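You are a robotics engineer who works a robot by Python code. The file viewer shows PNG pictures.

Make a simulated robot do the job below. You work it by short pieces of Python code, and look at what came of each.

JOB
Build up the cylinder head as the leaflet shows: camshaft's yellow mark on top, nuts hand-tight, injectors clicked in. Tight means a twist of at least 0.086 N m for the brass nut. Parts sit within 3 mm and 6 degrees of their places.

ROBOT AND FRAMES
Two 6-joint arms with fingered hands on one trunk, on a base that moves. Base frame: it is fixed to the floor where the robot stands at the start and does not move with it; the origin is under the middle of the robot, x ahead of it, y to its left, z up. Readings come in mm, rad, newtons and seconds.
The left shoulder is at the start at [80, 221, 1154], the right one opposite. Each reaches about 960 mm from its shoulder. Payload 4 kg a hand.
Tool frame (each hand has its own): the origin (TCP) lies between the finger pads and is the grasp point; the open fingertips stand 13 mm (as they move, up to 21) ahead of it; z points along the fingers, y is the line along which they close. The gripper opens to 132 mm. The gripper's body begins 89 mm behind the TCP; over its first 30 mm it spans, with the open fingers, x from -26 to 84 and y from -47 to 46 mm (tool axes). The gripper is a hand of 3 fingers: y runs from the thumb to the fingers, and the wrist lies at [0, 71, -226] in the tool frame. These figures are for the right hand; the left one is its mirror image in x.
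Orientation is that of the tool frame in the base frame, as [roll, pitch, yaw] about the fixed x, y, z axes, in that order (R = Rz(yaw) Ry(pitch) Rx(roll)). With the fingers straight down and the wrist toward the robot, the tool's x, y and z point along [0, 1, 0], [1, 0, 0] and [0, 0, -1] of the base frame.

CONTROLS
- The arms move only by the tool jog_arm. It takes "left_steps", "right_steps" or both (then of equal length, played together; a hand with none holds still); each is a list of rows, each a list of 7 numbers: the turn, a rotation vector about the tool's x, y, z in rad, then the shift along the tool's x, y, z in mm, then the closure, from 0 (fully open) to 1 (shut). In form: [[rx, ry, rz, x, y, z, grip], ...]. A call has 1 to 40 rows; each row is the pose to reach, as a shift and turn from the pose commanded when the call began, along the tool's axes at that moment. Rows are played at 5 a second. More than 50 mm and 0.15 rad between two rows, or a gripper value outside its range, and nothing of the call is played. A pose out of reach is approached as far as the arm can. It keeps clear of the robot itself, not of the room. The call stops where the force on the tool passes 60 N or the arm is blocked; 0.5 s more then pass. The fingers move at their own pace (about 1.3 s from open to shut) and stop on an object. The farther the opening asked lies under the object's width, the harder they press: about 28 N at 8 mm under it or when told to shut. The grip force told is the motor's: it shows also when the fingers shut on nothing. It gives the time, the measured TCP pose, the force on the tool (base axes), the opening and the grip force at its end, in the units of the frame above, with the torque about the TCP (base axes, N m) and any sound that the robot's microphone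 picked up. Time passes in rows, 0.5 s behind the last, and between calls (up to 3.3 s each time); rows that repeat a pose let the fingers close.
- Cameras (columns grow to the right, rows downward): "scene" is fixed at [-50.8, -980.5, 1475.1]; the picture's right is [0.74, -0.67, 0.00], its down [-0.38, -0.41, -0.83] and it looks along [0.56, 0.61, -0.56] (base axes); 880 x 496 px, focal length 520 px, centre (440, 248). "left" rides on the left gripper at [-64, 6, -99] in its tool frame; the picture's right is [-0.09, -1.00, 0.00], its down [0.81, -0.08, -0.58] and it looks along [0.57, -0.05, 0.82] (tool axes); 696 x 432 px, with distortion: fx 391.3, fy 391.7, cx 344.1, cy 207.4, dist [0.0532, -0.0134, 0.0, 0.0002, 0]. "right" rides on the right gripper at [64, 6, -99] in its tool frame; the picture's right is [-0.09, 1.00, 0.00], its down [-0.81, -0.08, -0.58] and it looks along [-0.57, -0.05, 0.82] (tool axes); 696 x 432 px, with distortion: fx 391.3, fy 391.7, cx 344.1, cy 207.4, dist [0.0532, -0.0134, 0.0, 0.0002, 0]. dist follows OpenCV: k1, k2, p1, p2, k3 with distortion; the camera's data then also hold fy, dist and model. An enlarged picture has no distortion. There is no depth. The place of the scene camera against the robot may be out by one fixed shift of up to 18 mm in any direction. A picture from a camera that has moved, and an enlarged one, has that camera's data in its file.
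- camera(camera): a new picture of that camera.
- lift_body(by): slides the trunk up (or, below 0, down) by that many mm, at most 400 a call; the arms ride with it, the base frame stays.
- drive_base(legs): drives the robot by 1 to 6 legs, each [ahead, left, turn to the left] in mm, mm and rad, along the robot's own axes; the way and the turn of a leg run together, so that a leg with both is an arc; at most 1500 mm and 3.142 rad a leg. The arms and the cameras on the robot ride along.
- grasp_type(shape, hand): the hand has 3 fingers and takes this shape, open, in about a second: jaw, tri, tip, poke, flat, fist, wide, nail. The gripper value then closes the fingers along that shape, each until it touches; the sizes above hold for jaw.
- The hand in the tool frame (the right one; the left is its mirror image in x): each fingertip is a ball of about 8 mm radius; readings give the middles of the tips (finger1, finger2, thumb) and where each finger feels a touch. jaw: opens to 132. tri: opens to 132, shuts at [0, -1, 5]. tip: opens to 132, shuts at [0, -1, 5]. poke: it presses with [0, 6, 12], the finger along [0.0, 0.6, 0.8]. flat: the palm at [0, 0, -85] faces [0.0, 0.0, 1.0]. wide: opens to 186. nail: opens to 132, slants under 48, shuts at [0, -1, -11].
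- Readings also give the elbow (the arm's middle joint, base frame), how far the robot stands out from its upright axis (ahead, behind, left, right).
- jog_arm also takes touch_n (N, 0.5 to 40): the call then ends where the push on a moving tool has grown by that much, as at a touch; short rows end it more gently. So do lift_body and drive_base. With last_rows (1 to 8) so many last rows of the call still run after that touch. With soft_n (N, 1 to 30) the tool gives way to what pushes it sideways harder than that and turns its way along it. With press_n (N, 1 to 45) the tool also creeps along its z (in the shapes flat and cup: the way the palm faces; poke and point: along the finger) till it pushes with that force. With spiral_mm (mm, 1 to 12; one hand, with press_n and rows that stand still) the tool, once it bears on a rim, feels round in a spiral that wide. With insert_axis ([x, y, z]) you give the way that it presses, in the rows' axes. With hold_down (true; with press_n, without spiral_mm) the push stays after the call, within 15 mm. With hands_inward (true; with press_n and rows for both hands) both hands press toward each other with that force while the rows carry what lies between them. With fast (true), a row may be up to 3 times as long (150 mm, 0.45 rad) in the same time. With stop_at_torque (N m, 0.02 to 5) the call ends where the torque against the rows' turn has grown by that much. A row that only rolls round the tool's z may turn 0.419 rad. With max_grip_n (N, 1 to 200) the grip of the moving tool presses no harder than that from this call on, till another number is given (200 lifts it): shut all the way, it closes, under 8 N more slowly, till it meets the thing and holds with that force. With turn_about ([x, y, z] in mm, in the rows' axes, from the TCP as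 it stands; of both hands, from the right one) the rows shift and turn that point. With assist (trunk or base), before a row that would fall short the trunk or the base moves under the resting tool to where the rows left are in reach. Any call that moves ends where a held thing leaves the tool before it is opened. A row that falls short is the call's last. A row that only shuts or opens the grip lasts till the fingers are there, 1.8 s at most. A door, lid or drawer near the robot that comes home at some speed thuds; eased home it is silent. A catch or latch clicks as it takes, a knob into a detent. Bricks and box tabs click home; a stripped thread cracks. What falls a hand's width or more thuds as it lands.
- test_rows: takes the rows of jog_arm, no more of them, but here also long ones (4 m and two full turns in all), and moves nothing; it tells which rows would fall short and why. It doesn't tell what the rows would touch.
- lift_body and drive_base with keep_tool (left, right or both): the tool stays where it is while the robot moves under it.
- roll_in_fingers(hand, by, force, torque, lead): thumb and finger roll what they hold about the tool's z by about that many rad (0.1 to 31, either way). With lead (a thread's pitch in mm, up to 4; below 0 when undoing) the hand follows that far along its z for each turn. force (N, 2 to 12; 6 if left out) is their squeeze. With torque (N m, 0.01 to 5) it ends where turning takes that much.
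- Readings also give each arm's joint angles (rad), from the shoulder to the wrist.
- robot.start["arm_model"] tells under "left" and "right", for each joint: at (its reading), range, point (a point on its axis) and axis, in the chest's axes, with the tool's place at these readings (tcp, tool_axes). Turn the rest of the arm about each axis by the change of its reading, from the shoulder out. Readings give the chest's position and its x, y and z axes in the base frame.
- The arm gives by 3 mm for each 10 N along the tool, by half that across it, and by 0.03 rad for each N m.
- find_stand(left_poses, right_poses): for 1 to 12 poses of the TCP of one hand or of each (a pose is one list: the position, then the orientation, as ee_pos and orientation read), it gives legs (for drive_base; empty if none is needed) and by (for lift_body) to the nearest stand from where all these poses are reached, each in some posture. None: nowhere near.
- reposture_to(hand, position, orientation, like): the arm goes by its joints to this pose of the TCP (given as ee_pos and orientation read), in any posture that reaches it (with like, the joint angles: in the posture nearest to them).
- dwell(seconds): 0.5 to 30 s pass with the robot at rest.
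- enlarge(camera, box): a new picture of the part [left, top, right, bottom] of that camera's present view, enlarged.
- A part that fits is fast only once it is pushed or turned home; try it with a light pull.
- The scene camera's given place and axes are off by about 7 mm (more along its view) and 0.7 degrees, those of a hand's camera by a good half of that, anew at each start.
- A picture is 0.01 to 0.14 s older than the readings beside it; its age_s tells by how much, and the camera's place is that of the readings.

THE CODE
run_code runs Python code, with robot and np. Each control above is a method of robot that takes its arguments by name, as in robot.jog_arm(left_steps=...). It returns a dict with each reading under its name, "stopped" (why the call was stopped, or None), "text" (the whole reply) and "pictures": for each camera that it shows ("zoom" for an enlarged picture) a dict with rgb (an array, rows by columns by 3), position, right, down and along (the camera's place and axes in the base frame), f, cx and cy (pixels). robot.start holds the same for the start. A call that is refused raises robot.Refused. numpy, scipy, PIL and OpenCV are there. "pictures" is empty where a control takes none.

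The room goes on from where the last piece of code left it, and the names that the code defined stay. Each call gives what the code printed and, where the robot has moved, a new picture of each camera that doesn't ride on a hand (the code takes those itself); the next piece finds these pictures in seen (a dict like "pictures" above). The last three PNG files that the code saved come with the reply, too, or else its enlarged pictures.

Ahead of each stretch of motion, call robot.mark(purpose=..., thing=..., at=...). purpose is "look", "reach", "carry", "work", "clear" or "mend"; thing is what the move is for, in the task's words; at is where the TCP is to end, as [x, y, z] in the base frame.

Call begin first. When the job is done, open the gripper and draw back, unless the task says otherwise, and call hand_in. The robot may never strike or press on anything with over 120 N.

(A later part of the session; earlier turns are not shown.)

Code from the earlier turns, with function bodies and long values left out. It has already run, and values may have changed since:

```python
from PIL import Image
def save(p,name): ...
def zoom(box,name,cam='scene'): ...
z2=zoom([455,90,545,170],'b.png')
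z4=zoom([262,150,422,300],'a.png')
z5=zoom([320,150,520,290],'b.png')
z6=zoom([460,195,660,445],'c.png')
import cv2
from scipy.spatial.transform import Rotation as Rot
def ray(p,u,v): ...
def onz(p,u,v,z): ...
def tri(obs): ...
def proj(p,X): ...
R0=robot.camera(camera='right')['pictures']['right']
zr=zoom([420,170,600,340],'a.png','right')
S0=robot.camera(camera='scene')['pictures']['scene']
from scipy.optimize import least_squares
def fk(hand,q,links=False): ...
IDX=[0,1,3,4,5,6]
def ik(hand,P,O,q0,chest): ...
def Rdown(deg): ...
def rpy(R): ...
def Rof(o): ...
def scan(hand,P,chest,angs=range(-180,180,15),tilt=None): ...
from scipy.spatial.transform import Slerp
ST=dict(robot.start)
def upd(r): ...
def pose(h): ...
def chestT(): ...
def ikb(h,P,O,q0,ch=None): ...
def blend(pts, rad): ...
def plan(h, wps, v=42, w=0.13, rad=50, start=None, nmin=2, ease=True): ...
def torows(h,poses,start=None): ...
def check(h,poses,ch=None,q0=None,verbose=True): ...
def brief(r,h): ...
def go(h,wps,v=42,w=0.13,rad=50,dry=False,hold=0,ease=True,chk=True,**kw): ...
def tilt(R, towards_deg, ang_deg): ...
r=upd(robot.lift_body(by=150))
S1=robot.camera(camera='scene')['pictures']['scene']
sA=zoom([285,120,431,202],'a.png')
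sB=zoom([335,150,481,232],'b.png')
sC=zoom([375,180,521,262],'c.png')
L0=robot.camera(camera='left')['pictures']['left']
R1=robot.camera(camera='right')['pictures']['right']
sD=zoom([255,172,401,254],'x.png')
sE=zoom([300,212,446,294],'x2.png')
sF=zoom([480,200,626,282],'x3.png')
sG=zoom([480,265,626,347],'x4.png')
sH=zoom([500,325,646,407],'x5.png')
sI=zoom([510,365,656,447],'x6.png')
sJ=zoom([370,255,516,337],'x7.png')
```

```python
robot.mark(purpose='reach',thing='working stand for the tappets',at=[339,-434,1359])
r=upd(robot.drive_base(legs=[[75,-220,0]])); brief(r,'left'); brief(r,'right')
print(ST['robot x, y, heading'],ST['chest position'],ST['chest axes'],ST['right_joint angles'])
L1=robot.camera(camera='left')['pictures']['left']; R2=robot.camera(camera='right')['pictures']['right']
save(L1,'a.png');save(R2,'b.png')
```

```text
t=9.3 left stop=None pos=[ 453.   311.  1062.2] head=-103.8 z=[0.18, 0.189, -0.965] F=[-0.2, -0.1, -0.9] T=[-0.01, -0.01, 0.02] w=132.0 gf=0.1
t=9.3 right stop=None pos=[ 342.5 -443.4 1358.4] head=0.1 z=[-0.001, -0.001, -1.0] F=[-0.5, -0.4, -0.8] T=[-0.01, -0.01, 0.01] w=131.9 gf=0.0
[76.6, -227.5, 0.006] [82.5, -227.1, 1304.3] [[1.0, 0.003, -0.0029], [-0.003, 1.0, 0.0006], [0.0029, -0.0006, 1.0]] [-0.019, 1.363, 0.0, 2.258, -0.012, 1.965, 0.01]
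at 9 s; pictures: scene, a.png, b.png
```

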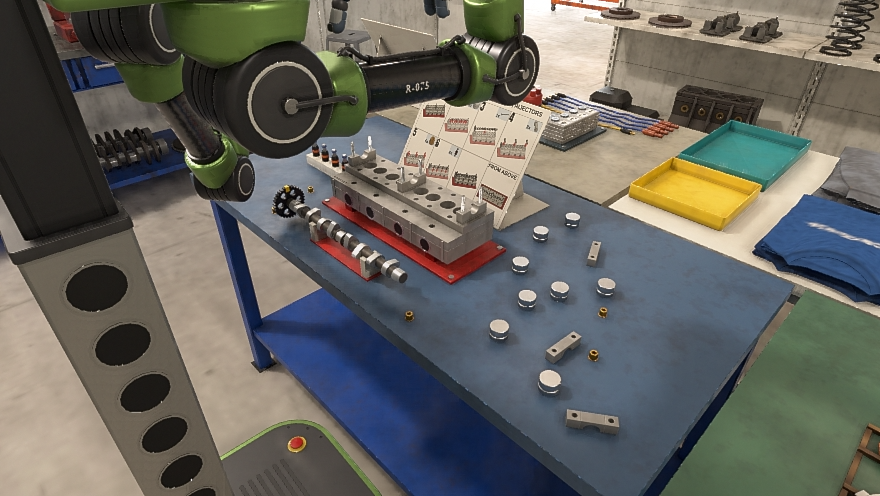

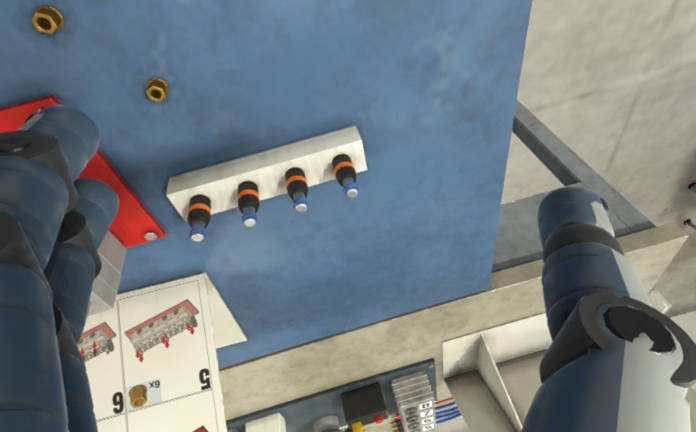

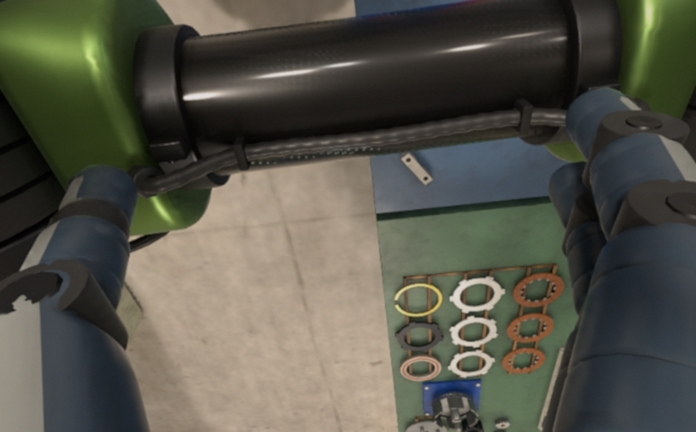

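```python
c,A=chestT(); q0=np.array(ST['right_joint angles'])
Pt=np.array([600,-530,1020.]); Ot=Rdown(140)
for seed in ([0,0.6,0,1.5,-0.3,-1.5,-2.6],[0,0.6,0,1.5,2.7,1.5,0.5]):
    q1,e=ikb('right',Pt,Ot,seed); print(q1,e)
    for t in np.linspace(0,1,7):
        P,O,pts=fk('right',q0+(q1-q0)*t,True); P=A@P+c
        d=Pt-pose('right')[0]; u=d/np.linalg.norm(d); w=P-pose('right')[0]
        print('   ',P.round(),'off',round(np.linalg.norm(w-u*np.clip(w@u,0,np.linalg.norm(d)))))
```

```text
[ 0.1   0.39  0.    2.21 -0.41 -1.96 -2.82] 1.9328822945355307e-10
    [ 340. -444. 1359.] off 3
    [ 245. -391. 1451.] off 145
    [ 313. -354. 1607.] off 266
    [ 535. -372. 1653.] off 359
    [ 742. -440. 1493.] off 400
    [ 764. -509. 1220.] off 252
    [ 600. -530. 1020.] off 0
[0.1  0.39 0.   2.21 2.73 1.96 0.32] 3.245370112033267e-13
    [ 340. -444. 1359.] off 3
    [ 365. -525. 1337.] off 74
    [ 419. -591. 1312.] off 132
    [ 490. -627. 1268.] off 161
    [ 557. -628. 1199.] off 150
    [ 599. -593. 1110.] off 94
    [ 600. -530. 1020.] off 0
at 9 s; pictures: none, as the robot has not moved
```

```python
Pt=np.array([682,-425,960.]); Ot=Rdown(150)
qA,e=ikb('right',Pt,Ot,[0,0.6,0,1.5,-0.3,-1.5,-2.6]); print(qA,e)
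qB,e=ikb('right',Pt,Ot,[0,0.6,0,1.5,2.7,1.5,0.5]); print(qB,e)
robot.mark(purpose='reach',thing='tappet',at=Pt.tolist())
try:
    r=upd(robot.reposture_to(hand='right',position=Pt.tolist(),orientation=rpy(Ot).tolist(),like=qA.tolist())); brief(r,'right'); print(ST['right_joint angles'],ST['chest position'])
except robot.Refused as ex: print('refused',ex)
```

```text
[-0.12  0.43  0.    1.9  -0.41 -1.72 -2.68] 2.6814377650084335e-13
[-0.12  0.43  0.    1.9   2.73  1.72  0.46] 4.138524895576567e-13
t=14.4 right stop=stopped (right hand): the force on the tool passed its limit at 98 N (the readings are from after the stop); the commanded pose is now the measured one pos=[ 756.  -250.   966.8] head=116.0 z=[0.856, 0.45, -0.254] F=[-11.3, 2.0, 1.6] T=[0.01, 0.57, -0.79] w=132.0 gf=0.1
    {'stops so far': '1, the hardest at 98 N', 'stopped (right hand)': 'the force on the tool passed its limit at 98 N (the readings are from after the stop); the commanded pose is now the measured one'}
[-0.401, 0.101, 0.0, 1.862, -0.824, -0.916, -0.871] [78.6, -225.9, 1304.3]
at 14 s; hardest force stop 98 N; pictures: scene
```

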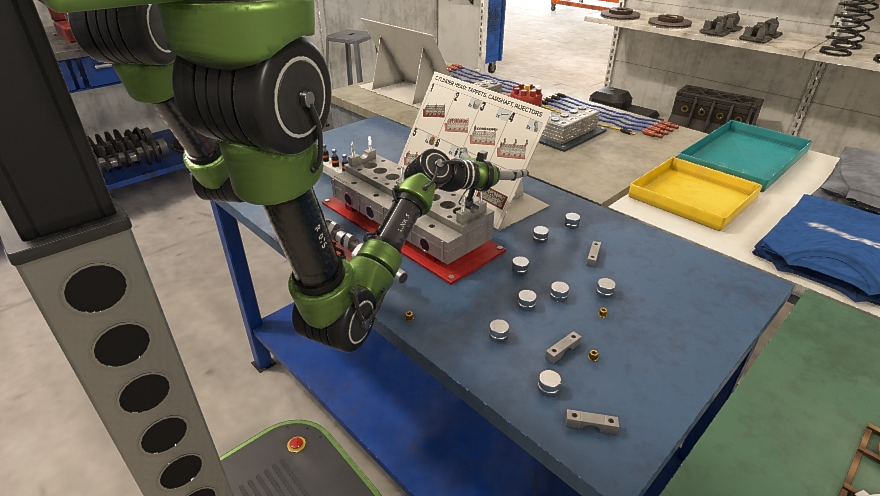

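```python
print(r['text'])
zz=zoom([400,130,580,250],'a.png')
R3=robot.camera(camera='right')['pictures']['right']; save(R3,'b.png')
L2=robot.camera(camera='left')['pictures']['left']; save(L2,'c.png')
P,O=pose('right'); print(O)
for t in ST['right_fingertips']: print(P+O@np.array(t))
print('leaflet', onz(sC,750,305,800))
```

```text
clock: 14.4
left_ee_pos: [452.6, 312.1, 1062.1]
left_orientation: [-2.909, -0.128, -0.27]
left_ft_force: [0.7, 0.3, -0.3]
left_ft_torque: [-0.04, 0.05, -0.03]
left_grip_width: 132.0
left_grip_force: 0.1
left_shape: jaw
left_fingertips: [[-12.0, 74.1, 4.6], [12.6, 74.0, 5.1], [0.0, -74.9, 3.8]]
left_joint angles: [0.717, 0.319, 0.0, 2.442, -0.4, -1.861, -2.801]
left_elbow: [273.9, 98.5, 959.0]
right_ee_pos: [756.0, -250.0, 966.8]
right_orientation: [2.718, 1.289, -3.097]
right_ft_force: [-11.3, 2.0, 1.6]
right_ft_torque: [0.01, 0.57, -0.79]
right_grip_width: 132.0
right_grip_force: 0.1
right_shape: jaw
right_fingertips: [[12.3, 74.2, 5.2], [-11.5, 73.7, 4.9], [-0.8, -74.4, 4.4]]
right_joint angles: [-0.401, 0.101, 0.0, 1.862, -0.824, -0.916, -0.871]
right_elbow: [228.8, -419.0, 937.4]
trunk travel left (down, up): [-557.0, 283.0]
robot x, y, heading: [76.3, -227.2, 0.007]
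stands out: [728.0, 290.0, 624.0, 314.0]
chest position: [78.6, -225.9, 1304.3]
chest axes: [[1.0, 0.0052, -0.001], [-0.0052, 1.0, -0.0004], [0.001, 0.0004, 1.0]]
stops so far: 1, the hardest at 98 N
stopped (right hand): the force on the tool passed its limit at 98 N (the readings are from after the stop); the commanded pose is now the measured one
[[-0.28 -0.44  0.86]
 [-0.01  0.89  0.45]
 [-0.96  0.11 -0.25]]
[ 724.75 -181.55  962.15]
[ 731.33 -181.83  985.03]
[ 792.36 -314.46  957.95]
leaflet [ 779.44 -280.93  800.  ]
at 14 s; pictures: a.png, b.png, c.png
```

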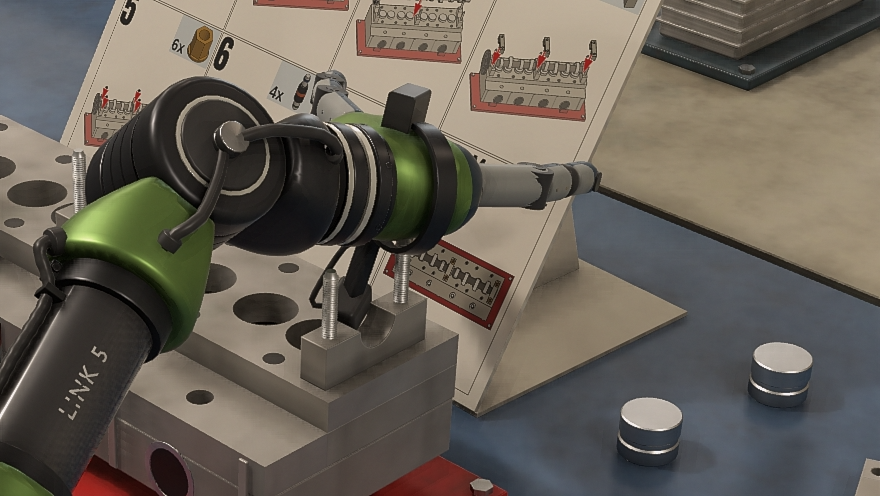

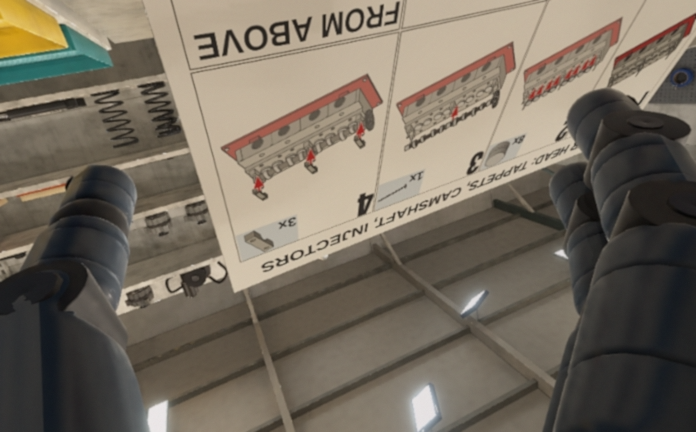

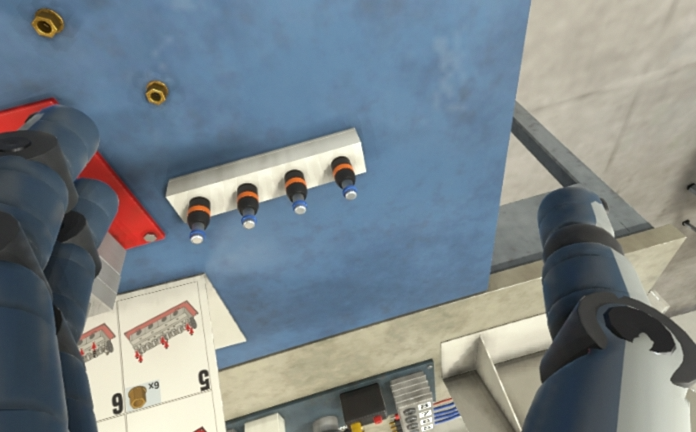

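```python
P,O=pose('right')
robot.mark(purpose='mend',thing='lift the hand off the stud',at=(P+[-5,4,80]).tolist())
ps=[(P+d,O,0) for d in np.array([[-2,1.5,0.5],[-4,3,3],[-5,4,10],[-5,4,22],[-5,4,40],[-5,4,60],[-5,4,80]])]
check('right',ps)
r=upd(robot.jog_arm(right_steps=torows('right',ps),touch_n=15)); brief(r,'right')
sC2=zoom([375,180,521,262],'a.png')
print(np.abs(sC2['rgb'].astype(int)-sC['rgb']).mean())
```

```text
right rows 7 ikerr 0.0 qmin [-0.41  0.1   1.86 -0.82 -1.09 -1.06] qmax [-0.4   0.18  2.01 -0.72 -0.92 -0.88] low elbow [ 226. -417.  935.]
t=15.3 right stop=stopped in row 2 (right hand): the force on the tool changed by as much as was asked; the commanded pose now lies on the row's line, as far along as the tool got pos=[ 759.1 -242.3  966. ] head=117.7 z=[0.845, 0.474, -0.249] F=[0.0, 1.4, 0.4] T=[0.03, 0.12, -0.17] w=132.0 gf=0.1
    {"right joints allow a turn about the tool's z of": [4.887, -0.873], 'stops so far': '1, the hardest at 98 N', 'stopped in row 2 (right hand)': "the force on the tool changed by as much as was asked; the commanded pose now lies on the row's line, as far along as the tool got"}
23.247075849217985
at 15 s; pictures: scene, a.png
```

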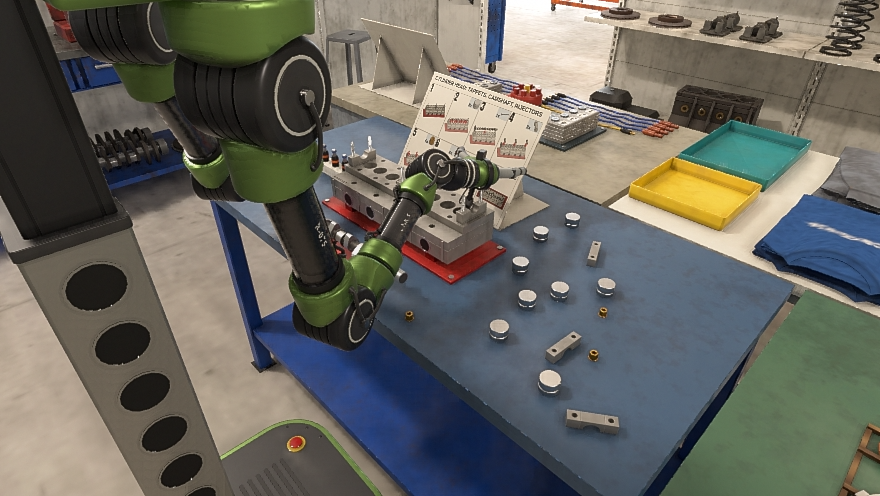

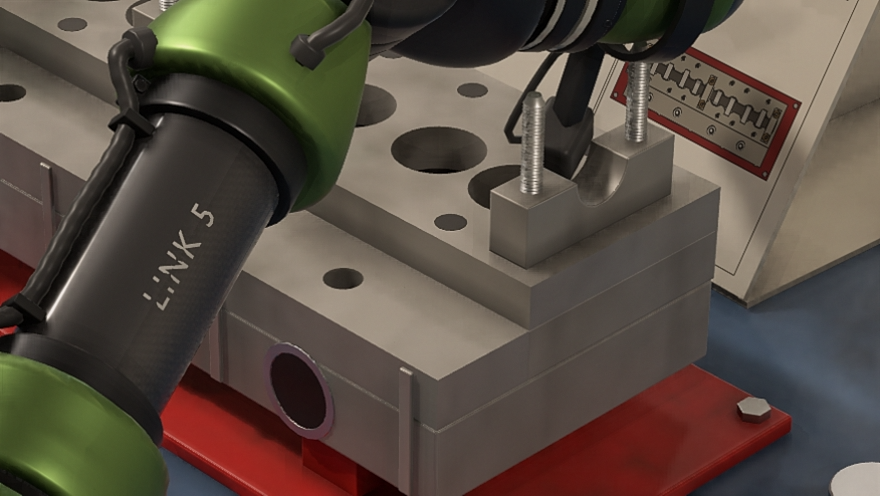

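```python
P,O=pose('right')
ps=[(P+d,O,0) for d in np.array([[0,0.5,3],[-1,2,10],[-2,3,22],[-2,3,38],[-2,3,55]])]
r=upd(robot.jog_arm(right_steps=torows('right',ps),touch_n=15)); brief(r,'right')
sC2=zoom([375,150,521,262],'a.png')
```

```text
t=18.7 right stop=None pos=[ 753.9 -241.5 1021.6] head=118.8 z=[0.836, 0.489, -0.249] F=[-0.1, -0.1, 0.2] T=[-0.02, -0.04, 0.02] w=132.0 gf=0.0
    {"right joints allow a turn about the tool's z of": [4.887, -1.047], 'stops so far': '1, the hardest at 98 N'}
at 19 s; pictures: scene, a.png
```

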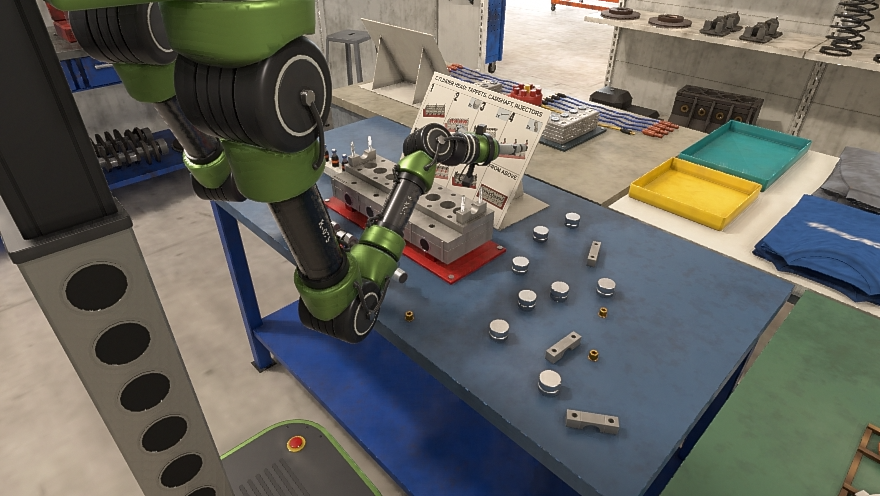

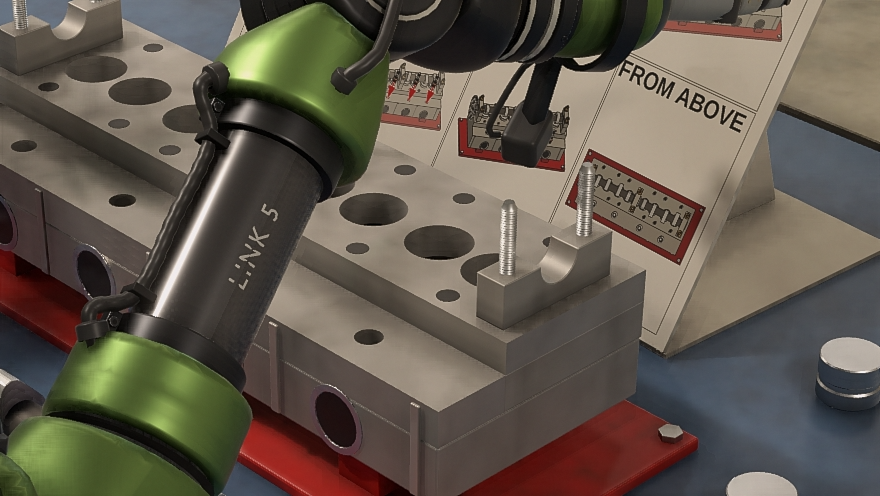

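```python
print('leaflet BR',onz(sC,750,305,800))
o,d=ray(z2,760,131); t=(-283-o[1])/d[1]; print('leaflet TR',o+t*d)
o,d=ray(S1,434,71); 
for y in (60,90,120,150): print('TL',o+(y-o[1])/d[1]*d)
OB={'table':([345,-870,700],[1090,560,800]),'head':([555,-335,800],[710,100,905]),
    'ped1':([600,55,900],[690,95,972]),'ped2':([605,-135,900],[695,-100,972]),'ped3':([610,-330,900],[700,-290,972]),
    'cam':([395,-330,800],[455,110,885]),'spr':([370,85,800],[470,120,900]),'rack':([600,170,800],[680,400,885])}
def boxd(p,b):
    lo,hi=np.array(b[0]),np.array(b[1]); d=np.maximum(lo-p,p-hi); return np.linalg.norm(np.maximum(d,0))+min(d.max(),0)
def leafd(p):
    a=np.array([765,800.]);b=np.array([885,1085.]); q=p[[0,2]]; t=np.clip((q-a)@(b-a)/((b-a)@(b-a)),0,1); dxz=np.linalg.norm(q-a-t*(b-a)); dy=max(-290-p[1],p[1]-130,0)
    return np.hypot(dxz,dy)
def spheres(h,P,O,g,q=None):
    s=1 if h=='right' else -1; w=8+66*(1-g); S=[]
    for x in (12,-12): S+=[('fing',[x,w,5],8),('fing',[x,w*0.8+22,-40],13)]
    S+=[('thumb',[0,-w,4],8),('thumb',[0,-w*0.8-22,-40],13),('cam',[64*s,6,-99],24),('body',[0,0,-110],48),('body',[0,35,-170],50),('wrist',[0,71,-226],60)]
    out=[(n,P+O@np.array(p),r) for n,p,r in S]
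    if q is not None:
        c,A=chestT(); pts=[A@p+c for p in fk(h,q,True)[2]]
        out+=[('elbow',pts[3],75)]+[('fore',pts[3]+(pts[5]-pts[3])*t,55) for t in (.25,.5,.75)]
    return out
def clear(h,poses,Q=None,skip=()):
    best={}
    for i,(P,O,g) in enumerate(poses):
        for n,p,rr in spheres(h,P,O,g,None if Q is None else Q[i]):
            for k,b in list(OB.items())+[('leaf',None)]:
                if k in skip: continue
                d=(leafd(p) if b is None else boxd(p,b))-rr
                if k not in best or d<best[k][0]: best[k]=(round(d),n,i)
    return {k:v for k,v in best.items() if v[0]<60}
def dry(h,wps,**kw):
    ps=plan(h,wps,**kw); e,Q=check(h,ps); print(clear(h,ps,Q)); return ps,Q
P,O=pose('right')
Om=Slerp([0,1],Rot.from_matrix([O,Rdown(150)]))(0.55).as_matrix()
wps=[((735,-350,1035),Om,0.2),((682,-425,950),Rdown(150),0.4)]
ps,Q=dry('right',wps,rad=80); print(Q[:,IDX])
```

```text
leaflet BR [ 779.44 -280.93  800.  ]
leaflet TR [ 930.82 -283.   1063.29]
TL [ 871.65   60.   1096.08]
TL [ 898.25   90.   1085.15]
TL [ 924.84  120.   1074.22]
TL [ 951.44  150.   1063.3 ]
right rows 13 ikerr 0.0 qmin [-0.37  0.15  1.89 -0.64 -1.7  -2.67] qmax [-0.11  0.42  2.07 -0.29 -1.02 -1.15] low elbow [ 248. -412.  940.]
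{'ped3': (-4, 'cam', 0), 'leaf': (54, 'thumb', 0)}
[[-0.37  0.15  2.   -0.64 -1.02 -1.15]
 [-0.31  0.18  2.04 -0.52 -1.1  -1.37]
 [-0.27  0.22  2.06 -0.43 -1.19 -1.56]
 [-0.22  0.27  2.07 -0.37 -1.29 -1.73]
 [-0.19  0.31  2.07 -0.32 -1.39 -1.88]
 [-0.16  0.36  2.06 -0.3  -1.47 -2.01]
 [-0.14  0.39  2.03 -0.29 -1.54 -2.14]
 [-0.13  0.41  2.01 -0.29 -1.6  -2.26]
 [-0.12  0.42  1.99 -0.31 -1.64 -2.37]
 [-0.11  0.42  1.96 -0.33 -1.67 -2.47]
 [-0.11  0.42  1.93 -0.36 -1.69 -2.57]
 [-0.11  0.41  1.9  -0.39 -1.7  -2.64]
 [-0.11  0.41  1.89 -0.4  -1.7  -2.67]]
at 19 s; pictures: none, as the robot has not moved
```

```python
def leafd(p):
    a=np.array([765,800.]);b=np.array([915,1075.]); q=p[[0,2]]; t=np.clip((q-a)@(b-a)/((b-a)@(b-a)),0,1); dxz=np.linalg.norm(q-a-t*(b-a)); dy=max(-290-p[1],p[1]-130,0)
    return np.hypot(dxz,dy)
P,O=pose('right'); sl=Slerp([0,1],Rot.from_matrix([O,Rdown(150)]))
wps=[((750,-255,1055),sl(0.08).as_matrix(),0.05),((730,-370,1040),sl(0.58).as_matrix(),0.2),((682,-428,945),Rdown(150),0.3)]
ps,Q=dry('right',wps,rad=60); print(clear('right',ps[1:],Q[1:]))
robot.mark(purpose='reach',thing='tappet',at=[682,-428,945])
go('right',wps,rad=60)
PIC={}
def snap(name,cam='right',fn='a.png'):
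    p=robot.camera(camera=cam)['pictures'][cam]
    if cam!='scene': p['tcp']=pose(cam)
    p['cam']=cam; PIC[name]=p
    if fn: save(p,fn)
    return p
def zsnap(name,box,cam='right',fn='a.png'):
    p=robot.enlarge(camera=cam,box=[int(round(b)) for b in box])['pictures']['zoom']
    if cam!='scene': p['tcp']=pose(cam)
    p['cam']=cam; PIC[name]=p
    if fn: save(p,fn)
    return p
p=snap('h1'); print(ST['right_fingertips'],ST['chest position'])
print(repr(p['position'].tolist()),p['right'].tolist(),p['down'].tolist(),p['along'].tolist())
```

```text
right rows 13 ikerr 0.0 qmin [-0.37  0.17  1.89 -0.63 -1.69 -2.67] qmax [-0.09  0.43  2.11 -0.27 -1.06 -1.18] low elbow [ 255. -409.  942.]
{'head': (57, 'fing', 11), 'ped3': (11, 'cam', 0)}
{'head': (57, 'fing', 10), 'ped3': (23, 'fing', 8)}
t=21.7 right stop=None pos=[ 683.1 -424.8  945.4] head=150.0 z=[0.003, 0.006, -1.0] F=[0.6, -0.6, 0.6] T=[0.0, -0.03, 0.03] w=94.4 gf=0.0
    {"right joints allow a turn about the tool's z of": [0.698, -0.349], 'stops so far': '1, the hardest at 98 N'}
[[11.5, 54.3, 5.7], [-12.5, 54.4, 6.2], [0.2, -55.5, 5.0]] [81.8, -224.6, 1304.3]
[646.3, -479.3, 1045.5] [-0.8167, 0.5769, 0.0003] [0.4704, 0.6654, 0.5797] [0.3342, 0.4735, -0.8148]
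at 22 s; pictures: scene, a.png
```

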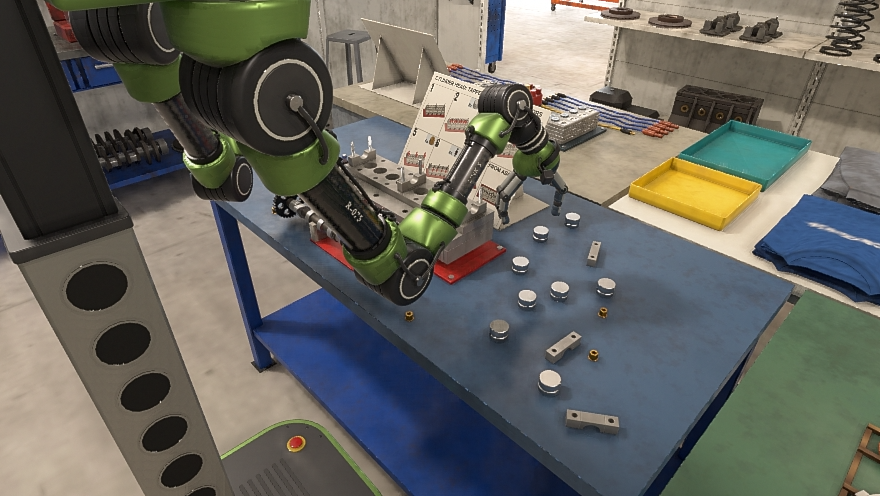

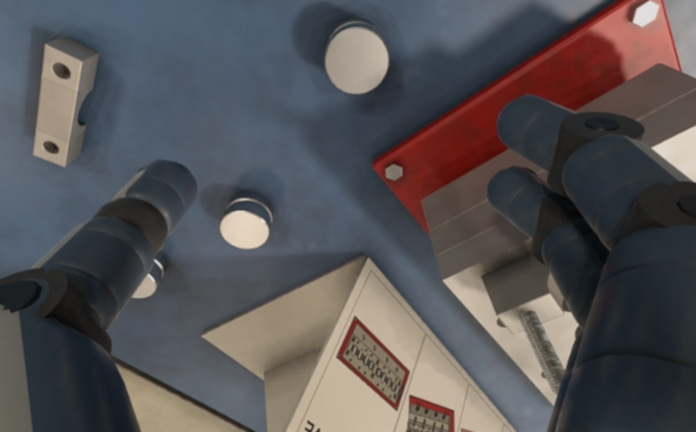

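```python
p=zsnap('h1a',[190,0,470,260],fn='a.png')
p=zsnap('h1b',[0,20,280,200],fn='b.png')
p=zsnap('h1c',[400,0,696,220],fn=None)
p=zsnap('s_f1',[470,165,616,247],'scene',fn='c.png')
```

```text
at 22 s; pictures: a.png, b.png, c.png
```

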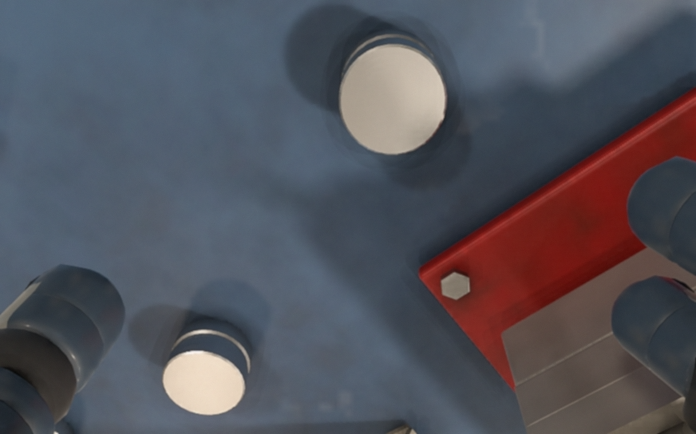

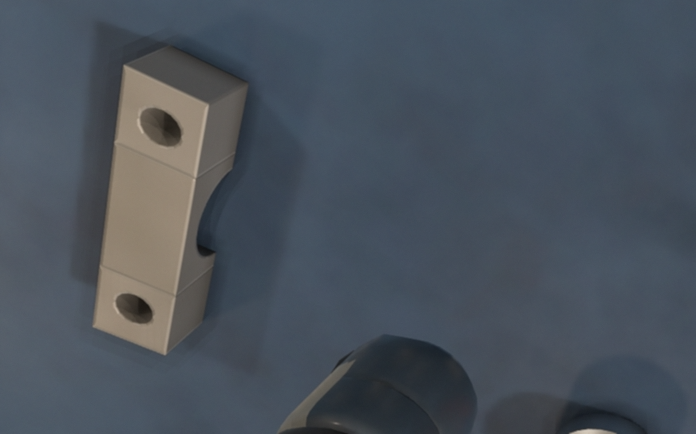

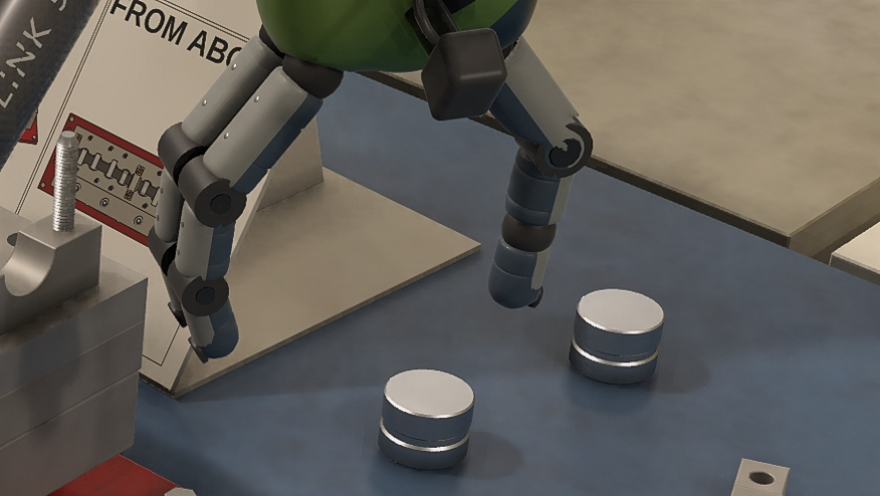

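```python
from scipy.ndimage import map_coordinates, gaussian_filter
def gray(p): return gaussian_filter(p['rgb'].astype(float).mean(2),0.8)
def fitcirc(p,uv,z,r,sign=1,band=0.3,arc=None,fixr=False,it=3,dbg=None,img=None):
    # horizontal circle at height z; sign=+1 brighter inside, -1 darker inside, 0 either
    g=gray(p) if img is None else img; c=onz(p,*uv,z); 
    th=np.radians(np.arange(0,360,4) if arc is None else np.concatenate([np.arange(a,b,3) for a,b in arc]))
    for k in range(it):
        b=band/(1+k); rs=r*np.linspace(1-b,1+b,81); E=[]
        for t in th:
            e=np.array([np.cos(t),np.sin(t),0]); a0=proj(p,c+e*rs[0]); a1=proj(p,c+e*rs[-1]); px=a0+(a1-a0)*np.linspace(0,1,81)[:,None]
            if px.min()<1 or px[:,0].max()>g.shape[1]-2 or px[:,1].max()>g.shape[0]-2: continue
            v=map_coordinates(g,[px[:,1],px[:,0]],order=3,prefilter=False); dv=-np.gradient(v); dv=dv*sign if sign else np.abs(dv)
            j=dv[2:-2].argmax()+2; E.append(onz(p,*px[j],z)[:2])
        E=np.array(E); r0=r
        s=least_squares(lambda x:np.linalg.norm(E-x[:2],axis=1)-(r0 if fixr else x[2]),[c[0],c[1],r],loss='cauchy',f_scale=0.25)
        c=np.array([*s.x[:2],z]); r=r0 if fixr else s.x[2]
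    if dbg is not None:
        for e in E: cv2.circle(dbg,tuple(np.round(proj(p,[*e,z])).astype(int).tolist()),1,(255,0,0),-1)
    return c,float(r),proj(p,c),float(np.median(np.abs(s.fun)))
OBS=[]  # (pointname, pic, u, v, sigma_px)
def add(n,p,uv,s=1.0): OBS.append((n,p,float(uv[0]),float(uv[1]),s))
for p in (sA,sB,sC,sD,sE,sF,sG,sH,sI,sJ,S0,S1,z4,z5,z6): p['cam']='scene'
for p in (R0,zr,R1,R2,R3): p['cam']='right'
for p in (L0,L1,L2): p['cam']='left'
T0=dict(t1=(465,43),t2=(402,70),t3=(362,132),t4=(532,176),t5=(439,183),t6=(375,200),t7=(319,261),t8=(420,363))
def inside(p,uv,m=60): return m<uv[0]<p['rgb'].shape[1]-m and m*0.6<uv[1]<p['rgb'].shape[0]-m*0.6
for n,uv in T0.items():
    X=onz(z6,*uv,825)
    for p in (sF,sG,sH,sI,sJ):
        if inside(p,proj(p,X)):
            c,rr,px,e=fitcirc(p,proj(p,X),825,17); print(n,c,round(rr,2),px,round(e,2)); add(n,p,px); break
for n,p,uv in (('t3',PIC['h1a'],(393,99)),('t2',PIC['h1a'],(204,382)),('t7',zr,(353,112)),('t8',zr,(277,279))):
    c,rr,px,e=fitcirc(p,uv,825,17); print(n,c,round(rr,2),px,round(e,2)); add(n,p,px)
save(sF,'a.png');save(sH,'b.png');save(PIC['h1c'],'c.png')
```

```text
t1 [ 930.25 -384.05  825.  ] 17.64 [559.98  99.93] 0.24
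t2 [ 822.72 -371.69  825.  ] 17.66 [368.83 182.27] 0.21
t3 [ 690.22 -421.77  825.  ] 17.59 [245.05 369.95] 0.18
t4 [ 760.3  -589.57  825.  ] 17.51 [763.76 111.41] 0.12
t5 [ 680.85 -533.24  825.  ] 17.53 [483.07 132.94] 0.14
t6 [ 611.28 -506.71  825.  ] 17.53 [286.39 184.54] 0.13
t7 [ 505.25 -528.99  825.  ] 17.47 [117.   368.44] 0.12
t8 [ 474.09 -668.75  825.  ] 17.43 [302.15 321.84] 0.09
t3 [ 675.31 -426.57  825.  ] 17.23 [391.85 101.31] 0.13
t2 [ 806.85 -376.26  825.  ] 17.36 [203.16 383.42] 0.13
t7 [ 489.8  -526.53  825.  ] 17.33 [353.17 111.66] 0.18
t8 [ 459.98 -665.02  825.  ] 17.0 [277.63 279.97] 0.1
at 22 s; pictures: a.png, b.png, c.png
```

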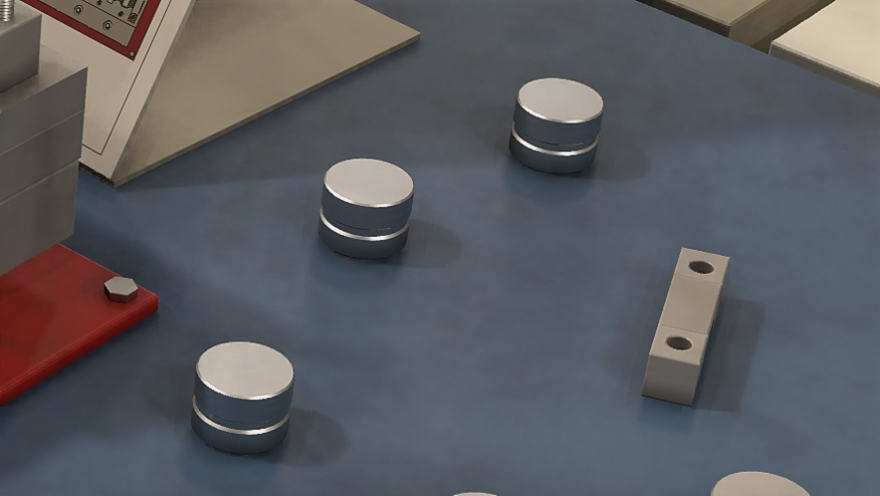

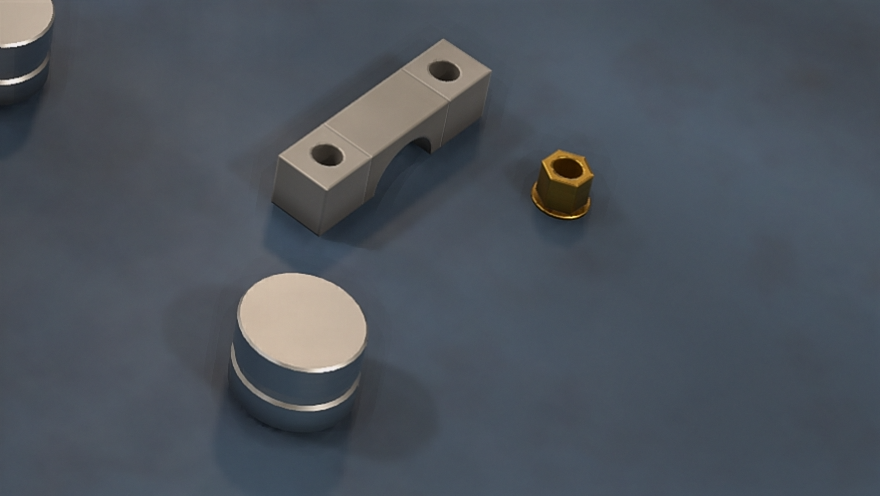

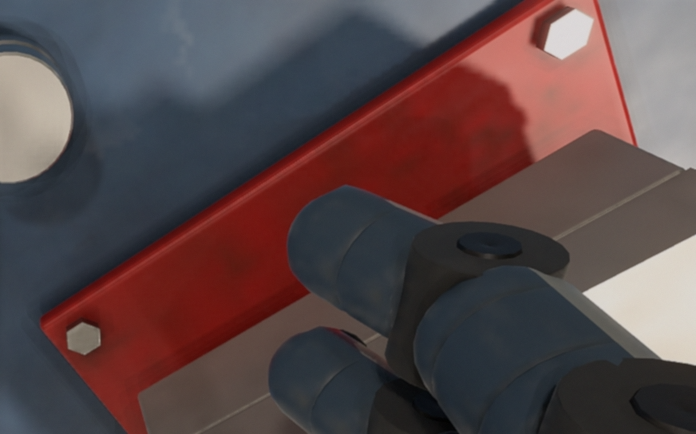

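```python
add('bFR',sF,(121,286),1.5); add('bFR',PIC['h1c'],(83,338),1.5); add('bNR',PIC['h1c'],(566,33),1.5); add('bNR',z5,(550,448),1.5)
add('c1f',sF,(701,267));add('c1n',sF,(678,343));add('c1n',PIC['h1b'],(160,127));add('c1f',PIC['h1b'],(132,308))
add('c2n',sH,(327,155));add('c2f',sH,(444,71));add('c2n',zr,(374,226));add('c2f',zr,(457,222))
add('n3',sH,(567,166));add('n3',zr,(438,264))
add('c3n',zr,(230,342));add('c3f',zr,(269,377));add('c3n',z6,(469,437));add('c3f',z6,(541,448))
add('lfc',sF,(420,35),2);add('lfc',PIC['h1'],(202,335),1.5)
for n,a,b in (('i1',(177,120),(351,193)),('i2',(234,149),(301,207)),('i3',(295,180),(249,222)),('i4',(357,212),(197,237))):
    add(n,sA,a,2); add(n,L1,b,1)
add('i1',L0,(152,299));add('i2',L0,(104,313))
add('n4',sA,(154,407),1.5);add('n4',L1,(157,94),1)
add('bNL',sD,(435,169),1.5)
CAL={k:np.zeros(6) for k in ('scene','right','left')}
def cor(p,cal=None):
    c=(CAL if cal is None else cal)[p['cam']]
    R=np.array([p['right'],p['down'],p['along']],float).T; U,_,V=np.linalg.svd(R); R=U@V
    pos=np.array(p['position'],float)+R@c[:3]; R=R@Rot.from_rotvec(c[3:]).as_matrix()
    q=dict(p); q.update(position=pos,right=R[:,0],down=R[:,1],along=R[:,2]); return q
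PTS={}; KNOWN=[]; SAMEZ=[]
def ba(verbose=True):
    global CAL
    cnt={}
    for n,p,u,v,s in OBS: cnt.setdefault(n,[]).append((p,u,v))
    names=[n for n in cnt if len({tuple(np.round(o[0]['position'],-1)) for o in cnt[n]})>1]
    x0=np.concatenate([CAL[k] for k in ('scene','right','left')]+[tri([(cor(p),u,v) for p,u,v in cnt[n]])[0] for n in names])
    obs=[o for o in OBS if o[0] in names]; ix={n:i for i,n in enumerate(names)}
    pics={id(o[1]):o[1] for o in obs}; pics.update({id(o[1]):o[1] for o in KNOWN})
    def f(x,det=False):
        cal={k:x[6*i:6*i+6] for i,k in enumerate(('scene','right','left'))}; X=x[18:].reshape(-1,3); res=[]
        cp={k:cor(p,cal) for k,p in pics.items()}
        for n,p,u,v,s in obs:
            q=cp[id(p)]; d=np.linalg.norm(X[ix[n]]-q['position']); mm=d/q['f']
            sg=np.hypot(s*mm,0.15 if p['cam']=='scene' else np.hypot(0.4,0.002*d))
            res+=list((proj(q,X[ix[n]])-[u,v])*mm/(1 if det else sg))
        for Xk,p,u,v,s in KNOWN:
            q=cp[id(p)]; mm=np.linalg.norm(Xk-q['position'])/q['f']; res+=list((proj(q,Xk)-[u,v])*mm/(1 if det else s))
        if det: return np.array(res).reshape(-1,2)
        for grp in SAMEZ:
            zs=np.array([X[ix[n],2] for n in grp if n in ix])
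            if len(zs)>1: res+=list((zs-zs.mean())/0.1)
        res+=list(cal['scene'][:3]/12)+list(cal['scene'][3:]/0.01)
        for k in ('right','left'): res+=list(cal[k][:3]/2.5)+list(cal[k][3:]/0.005)
        return np.array(res)
    s=least_squares(f,x0,x_scale=np.r_[[1,1,1,.003,.003,.003]*3,np.ones(len(x0)-18)],loss='soft_l1',f_scale=2)
    CAL={k:s.x[6*i:6*i+6] for i,k in enumerate(('scene','right','left'))}
    for n in names: PTS[n]=s.x[18:].reshape(-1,3)[ix[n]]
    cov=np.sqrt(np.diag(np.linalg.inv(s.jac.T@s.jac)))
    for i,k in enumerate(CAL): print(k,CAL[k][:3],np.degrees(CAL[k][3:]),'+-',cov[6*i:6*i+3],np.degrees(cov[6*i+3:6*i+6]))
    R=f(s.x,True)
    if verbose:
        for n in names: print(n,PTS[n],'+-',cov[18+3*ix[n]:21+3*ix[n]].round(1),'res',[round(float(np.linalg.norm(R[i])),1) for i,o in enumerate(obs) if o[0]==n])
        if KNOWN: print('known res',R[len(obs):].round(1).tolist())
SAMEZ=[['t%d'%i for i in range(1,9)],['c1n','c1f','c2n','c2f','c3n','c3f'],['i1','i2','i3','i4'],['bFR','bNR','bNL','bFL'],['n%d'%i for i in range(1,7)]]
ba()
def drawtips(p,h,fn,tips=None,tcp=None):
    q=cor(p); im=p['rgb'].copy(); P,O=pose(h) if tcp is None else tcp
    for t in (ST[h+'_fingertips'] if tips is None else tips):
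        X=P+O@np.array(t); uv=proj(q,X); rr=8*q['f']/((X-q['position'])@q['along'])
        cv2.circle(im,tuple(np.round(uv).astype(int).tolist()),int(round(rr)),(255,255,0),1); print(uv,rr)
    Image.fromarray(im).save(fn)
drawtips(PIC['h1'],'right','a.png'); drawtips(PIC['s_f1'],'right','b.png')
```

```text
scene [-6.23  2.62 -3.32] [-0.21 -0.12 -0.31] +- [5.23 5.24 6.21] [0.24 0.25 0.18]
right [0.81 0.96 0.74] [-0.22  0.15  0.19] +- [1.91 1.85 1.96] [0.19 0.19 0.22]
left [0.61 0.08 0.17] [-0.07  0.05 -0.2 ] +- [2.35 2.15 2.17] [0.26 0.28 0.22]
t2 [ 806.08 -374.19  826.39] +- [2.4 1.5 2.6] res [0.0, 0.1]
t3 [ 675.06 -424.28  826.39] +- [1.4 1.3 2.6] res [0.0, 0.1]
t7 [ 492.35 -531.25  826.39] +- [1.4 1.7 2.6] res [0.0, 0.3]
t8 [ 462.56 -670.01  826.39] +- [1.8 2.2 2.6] res [0.0, 0.1]
bFR [ 696.91 -345.93  812.82] +- [1.7 1.5 2.8] res [0.1, 0.1]
bNR [ 539.77 -351.82  812.82] +- [1.  1.4 2.8] res [0.1, 0.1]
c1f [ 861.29 -489.13  819.87] +- [2.7 1.8 2.6] res [0.1, 0.2]
c1n [ 812.77 -512.14  819.87] +- [2.4 1.8 2.6] res [0.1, 0.1]
c2n [ 523.04 -632.51  819.87] +- [1.7 2.1 2.6] res [0.0, 0.1]
c2f [ 576.69 -634.25  819.87] +- [1.7 2.1 2.6] res [0.0, 0.3]
n3 [ 575.95 -678.76  814.69] +- [2.1 2.4 2.5] res [0.0, 0.7]
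c3n [ 437.27 -737.61  819.87] +- [2.3 2.6 2.6] res [0.2, 0.0]
c3f [ 469.64 -780.1   819.87] +- [2.3 2.8 2.6] res [0.1, 0.0]
lfc [ 948.33 -290.74  802.73] +- [15.5 10.  11.1] res [0.1, 0.3]
i1 [629.28 332.31 879.58] +- [2.9 3.1 2.5] res [0.3, 0.4, 0.8]
i2 [630.8  282.84 879.58] +- [2.8 3.  2.5] res [0.1, 0.3, 0.7]
i3 [632.89 232.38 879.59] +- [2.8 3.  2.5] res [0.1, 0.3]
i4 [634.55 182.69 879.59] +- [2.7 2.9 2.5] res [0.3, 0.6]
n4 [524.06 191.39 814.69] +- [2.5 2.9 2.5] res [0.2, 0.5]
[528.74 128.42] 27.414323004924867
[514.94 196.57] 24.38199148619443
[170.99 192.88] 24.901343727460645
[208.43 332.39] 24.277116568685802
[186.09 296.98] 23.82590474144266
[508.79 279.7 ] 23.642519438458685
at 22 s; pictures: a.png, b.png
```

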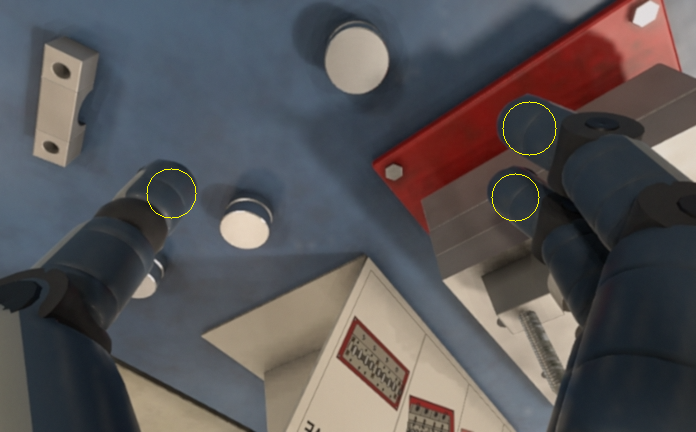

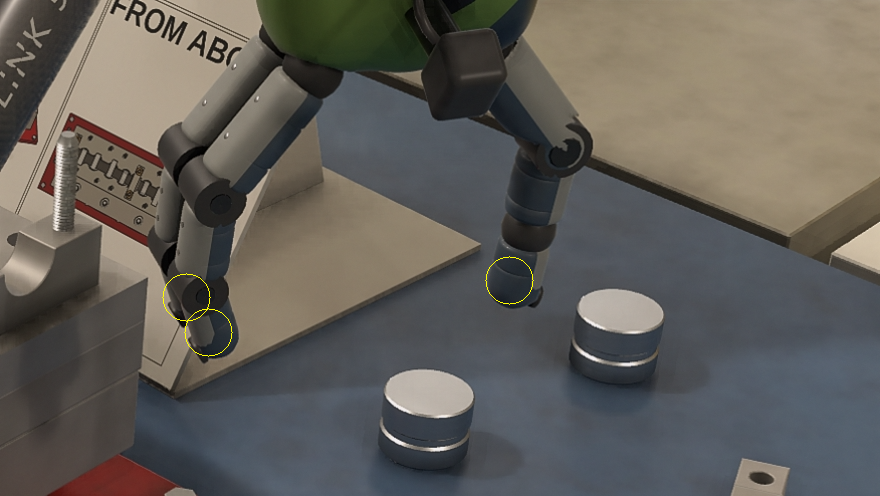

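```python
P,O=pose('right'); tp=[P+O@np.array(t) for t in ST['right_fingertips']]
KNOWN+= [(tp[0],PIC['s_f1'],214,336,1.0),(tp[2],PIC['s_f1'],513,284,1.0),(tp[0],PIC['h1'],526,125,1.0),(tp[1],PIC['h1'],513,193,1.0),(tp[2],PIC['h1'],169,188,1.0)]
add('kNRb',PIC['h1c'],(594,129),2);add('kNRb',z5,(535,405),2)
add('kFRb',PIC['h1c'],(138,391),2);add('kFRb',sC,(706,357),2)
add('dFR',PIC['h1'],(442,280),1.5);add('dFR',sC,(720,188),2)
add('p3FRt',PIC['h1'],(497,315),1.5);add('p3FRt',sC,(674,132),2)
add('p3FRb',PIC['h1'],(482,277),1.5);add('p3FRb',sC,(671,195),2)
ba()
```

```text
scene [-7.68  1.25 -2.31] [-0.22 -0.09 -0.37] +- [4.56 4.17 4.79] [0.22 0.22 0.15]
right [1.64 2.38 0.77] [-0.13  0.14  0.14] +- [0.65 0.61 0.84] [0.14 0.15 0.19]
left [ 0.41  0.05 -0.37] [-0.08 -0.01 -0.21] +- [2.27 2.04 2.06] [0.25 0.27 0.22]
t2 [ 805.52 -373.21  827.63] +- [1.5 1.  1.3] res [0.1, 0.2]
t3 [ 674.74 -423.24  827.62] +- [0.8 0.7 1.3] res [0.0, 0.1]
t7 [ 492.13 -530.16  827.63] +- [1.2 1.  1.3] res [0.0, 0.3]
t8 [ 462.5  -668.7   827.63] +- [1.6 1.3 1.3] res [0.0, 0.2]
bFR [ 696.71 -344.84  813.7 ] +- [1.1 1.1 1.6] res [0.1, 0.1]
bNR [ 539.7  -350.89  813.7 ] +- [0.8 1.1 1.6] res [0.2, 0.3]
c1f [ 860.78 -487.93  821.2 ] +- [1.8 1.  1.4] res [0.1, 0.2]
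c1n [ 812.35 -510.92  821.19] +- [1.5 0.9 1.4] res [0.0, 0.1]
c2n [ 522.85 -631.27  821.2 ] +- [1.5 1.2 1.4] res [0.0, 0.2]
c2f [ 576.46 -632.98  821.2 ] +- [1.5 1.2 1.4] res [0.0, 0.3]
n3 [ 576.04 -677.31  815.72] +- [1.9 1.4 1.6] res [0.0, 0.8]
c3n [ 437.29 -736.23  821.19] +- [2.  1.7 1.4] res [0.3, 0.1]
c3f [ 469.65 -778.64  821.19] +- [2.  1.8 1.4] res [0.3, 0.0]
lfc [ 944.6  -291.84  806.03] +- [14.3  9.5 10.2] res [0.1, 0.4]
i1 [628.34 331.81 880.37] +- [2.8 3.  1.7] res [0.4, 0.5, 1.0]
i2 [629.87 282.42 880.38] +- [2.7 2.9 1.7] res [0.1, 0.3, 0.8]
i3 [631.93 231.99 880.38] +- [2.7 2.8 1.7] res [0.2, 0.4]
i4 [633.61 182.4  880.38] +- [2.6 2.8 1.7] res [0.3, 0.7]
n4 [523.29 190.94 815.72] +- [2.4 2.8 1.6] res [0.2, 0.5]
kNRb [ 546.48 -330.12  830.32] +- [0.8 1.4 1.8] res [0.2, 0.4]
kFRb [ 688.66 -326.32  830.45] +- [1.3 1.6 2. ] res [0.1, 0.0]
dFR [ 690.52 -325.44  902.59] +- [1.5 1.9 1.8] res [0.2, 0.1]
p3FRt [ 672.73 -317.69  928.65] +- [1.2 1.8 1.5] res [0.4, 0.3]
p3FRb [ 672.49 -317.86  903.73] +- [1.3 1.8 1.7] res [0.9, 0.5]
known res [[-0.8, -0.0], [-0.3, -0.2], [0.0, -0.2], [-0.2, -0.0], [-0.2, 0.3]]
at 22 s; pictures: none, as the robot has not moved
```

```python
zd=903
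def fitadd(n,p,uv,z,r,sign,dbg=None,s=1.0,**kw):
    q=cor(p); c,rr,px,e=fitcirc(q,uv,z,r,sign,dbg=dbg,**kw); 
    if n: add(n,p,px,s)
    print(n,c,round(rr,2),px,round(e,2)); return c
dbg=sB['rgb'].copy(); B={}
for n,uv in (('b1',(214,94)),('b2',(272,125)),('b3',(346,162)),('b5',(520,249)),('b6',(590,285)),('b7',(679,330))):
    B[n]=fitadd(n,sB,uv,zd,18,-1,dbg)
for n,uv in (('h1',(114,199)),('h2',(248,273)),('h3',(422,369)),('h4',(583,459))):
    B[n]=fitadd(n,sB,uv,zd-17,7,-1,dbg)
Image.fromarray(dbg).save('a.png')
for n,p,uv in (('s1n',sA,(411,220)),('s1f',sA,(514,183)),('s2n',sB,(410,190)),('s2f',sB,(514,147)),('s3n',sC,(532,192)),('s3f',sC,(636,139))):
    print(n,onz(cor(p),*uv,928.3))
def vert(p,uv,xy):
    o,d=ray(cor(p),*uv); t=(np.array(xy[:2])-o[:2])@d[:2]/(d[:2]@d[:2]); return o+t*d
print('stud top',vert(sC,(533,96),onz(cor(sC),532,192,928.3)))
dn=onz(cor(sC),531,288,903); print('deck near corner',dn,'ledge',vert(sC,(528,329),dn))
print('tappet bottom',vert(sF,(241,428),PTS['t3']))
```

```text
b1 [621.48  40.82 903.  ] 17.67 [213.03  94.48] 0.09
b2 [623.05   1.1  903.  ] 17.71 [272.29 124.47] 0.05
b3 [625.01 -46.6  903.  ] 17.72 [346.51 161.89] 0.04
b5 [ 629.18 -150.24  903.  ] 17.67 [519.52 249.28] 0.09
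b6 [ 630.74 -189.93  903.  ] 17.72 [590.4  285.16] 0.05
b7 [ 632.7  -237.67  903.  ] 17.73 [679.66 330.17] 0.04
h1 [553.61  16.89 886.  ] 7.17 [114.32 199.06] 0.04
h2 [557.14 -70.54 886.  ] 7.19 [248.31 273.23] 0.04
h3 [ 561.32 -173.83  886.  ] 7.21 [421.91 369.28] 0.02
h4 [ 564.84 -261.31  886.  ] 7.19 [583.75 458.87] 0.03
s1n [590.38  67.89 928.3 ]
s1f [644.75  70.49 928.3 ]
s2n [ 598.37 -122.66  928.3 ]
s2f [ 651.83 -120.74  928.3 ]
s3n [ 606.11 -313.71  928.3 ]
s3f [ 659.74 -311.38  928.3 ]
stud top [ 605.57 -313.16  965.82]
deck near corner [ 591.1  -329.83  903.  ] ledge [ 590.71 -329.44  886.21]
tappet bottom [ 675.25 -423.92  802.07]
at 22 s; pictures: a.png
```

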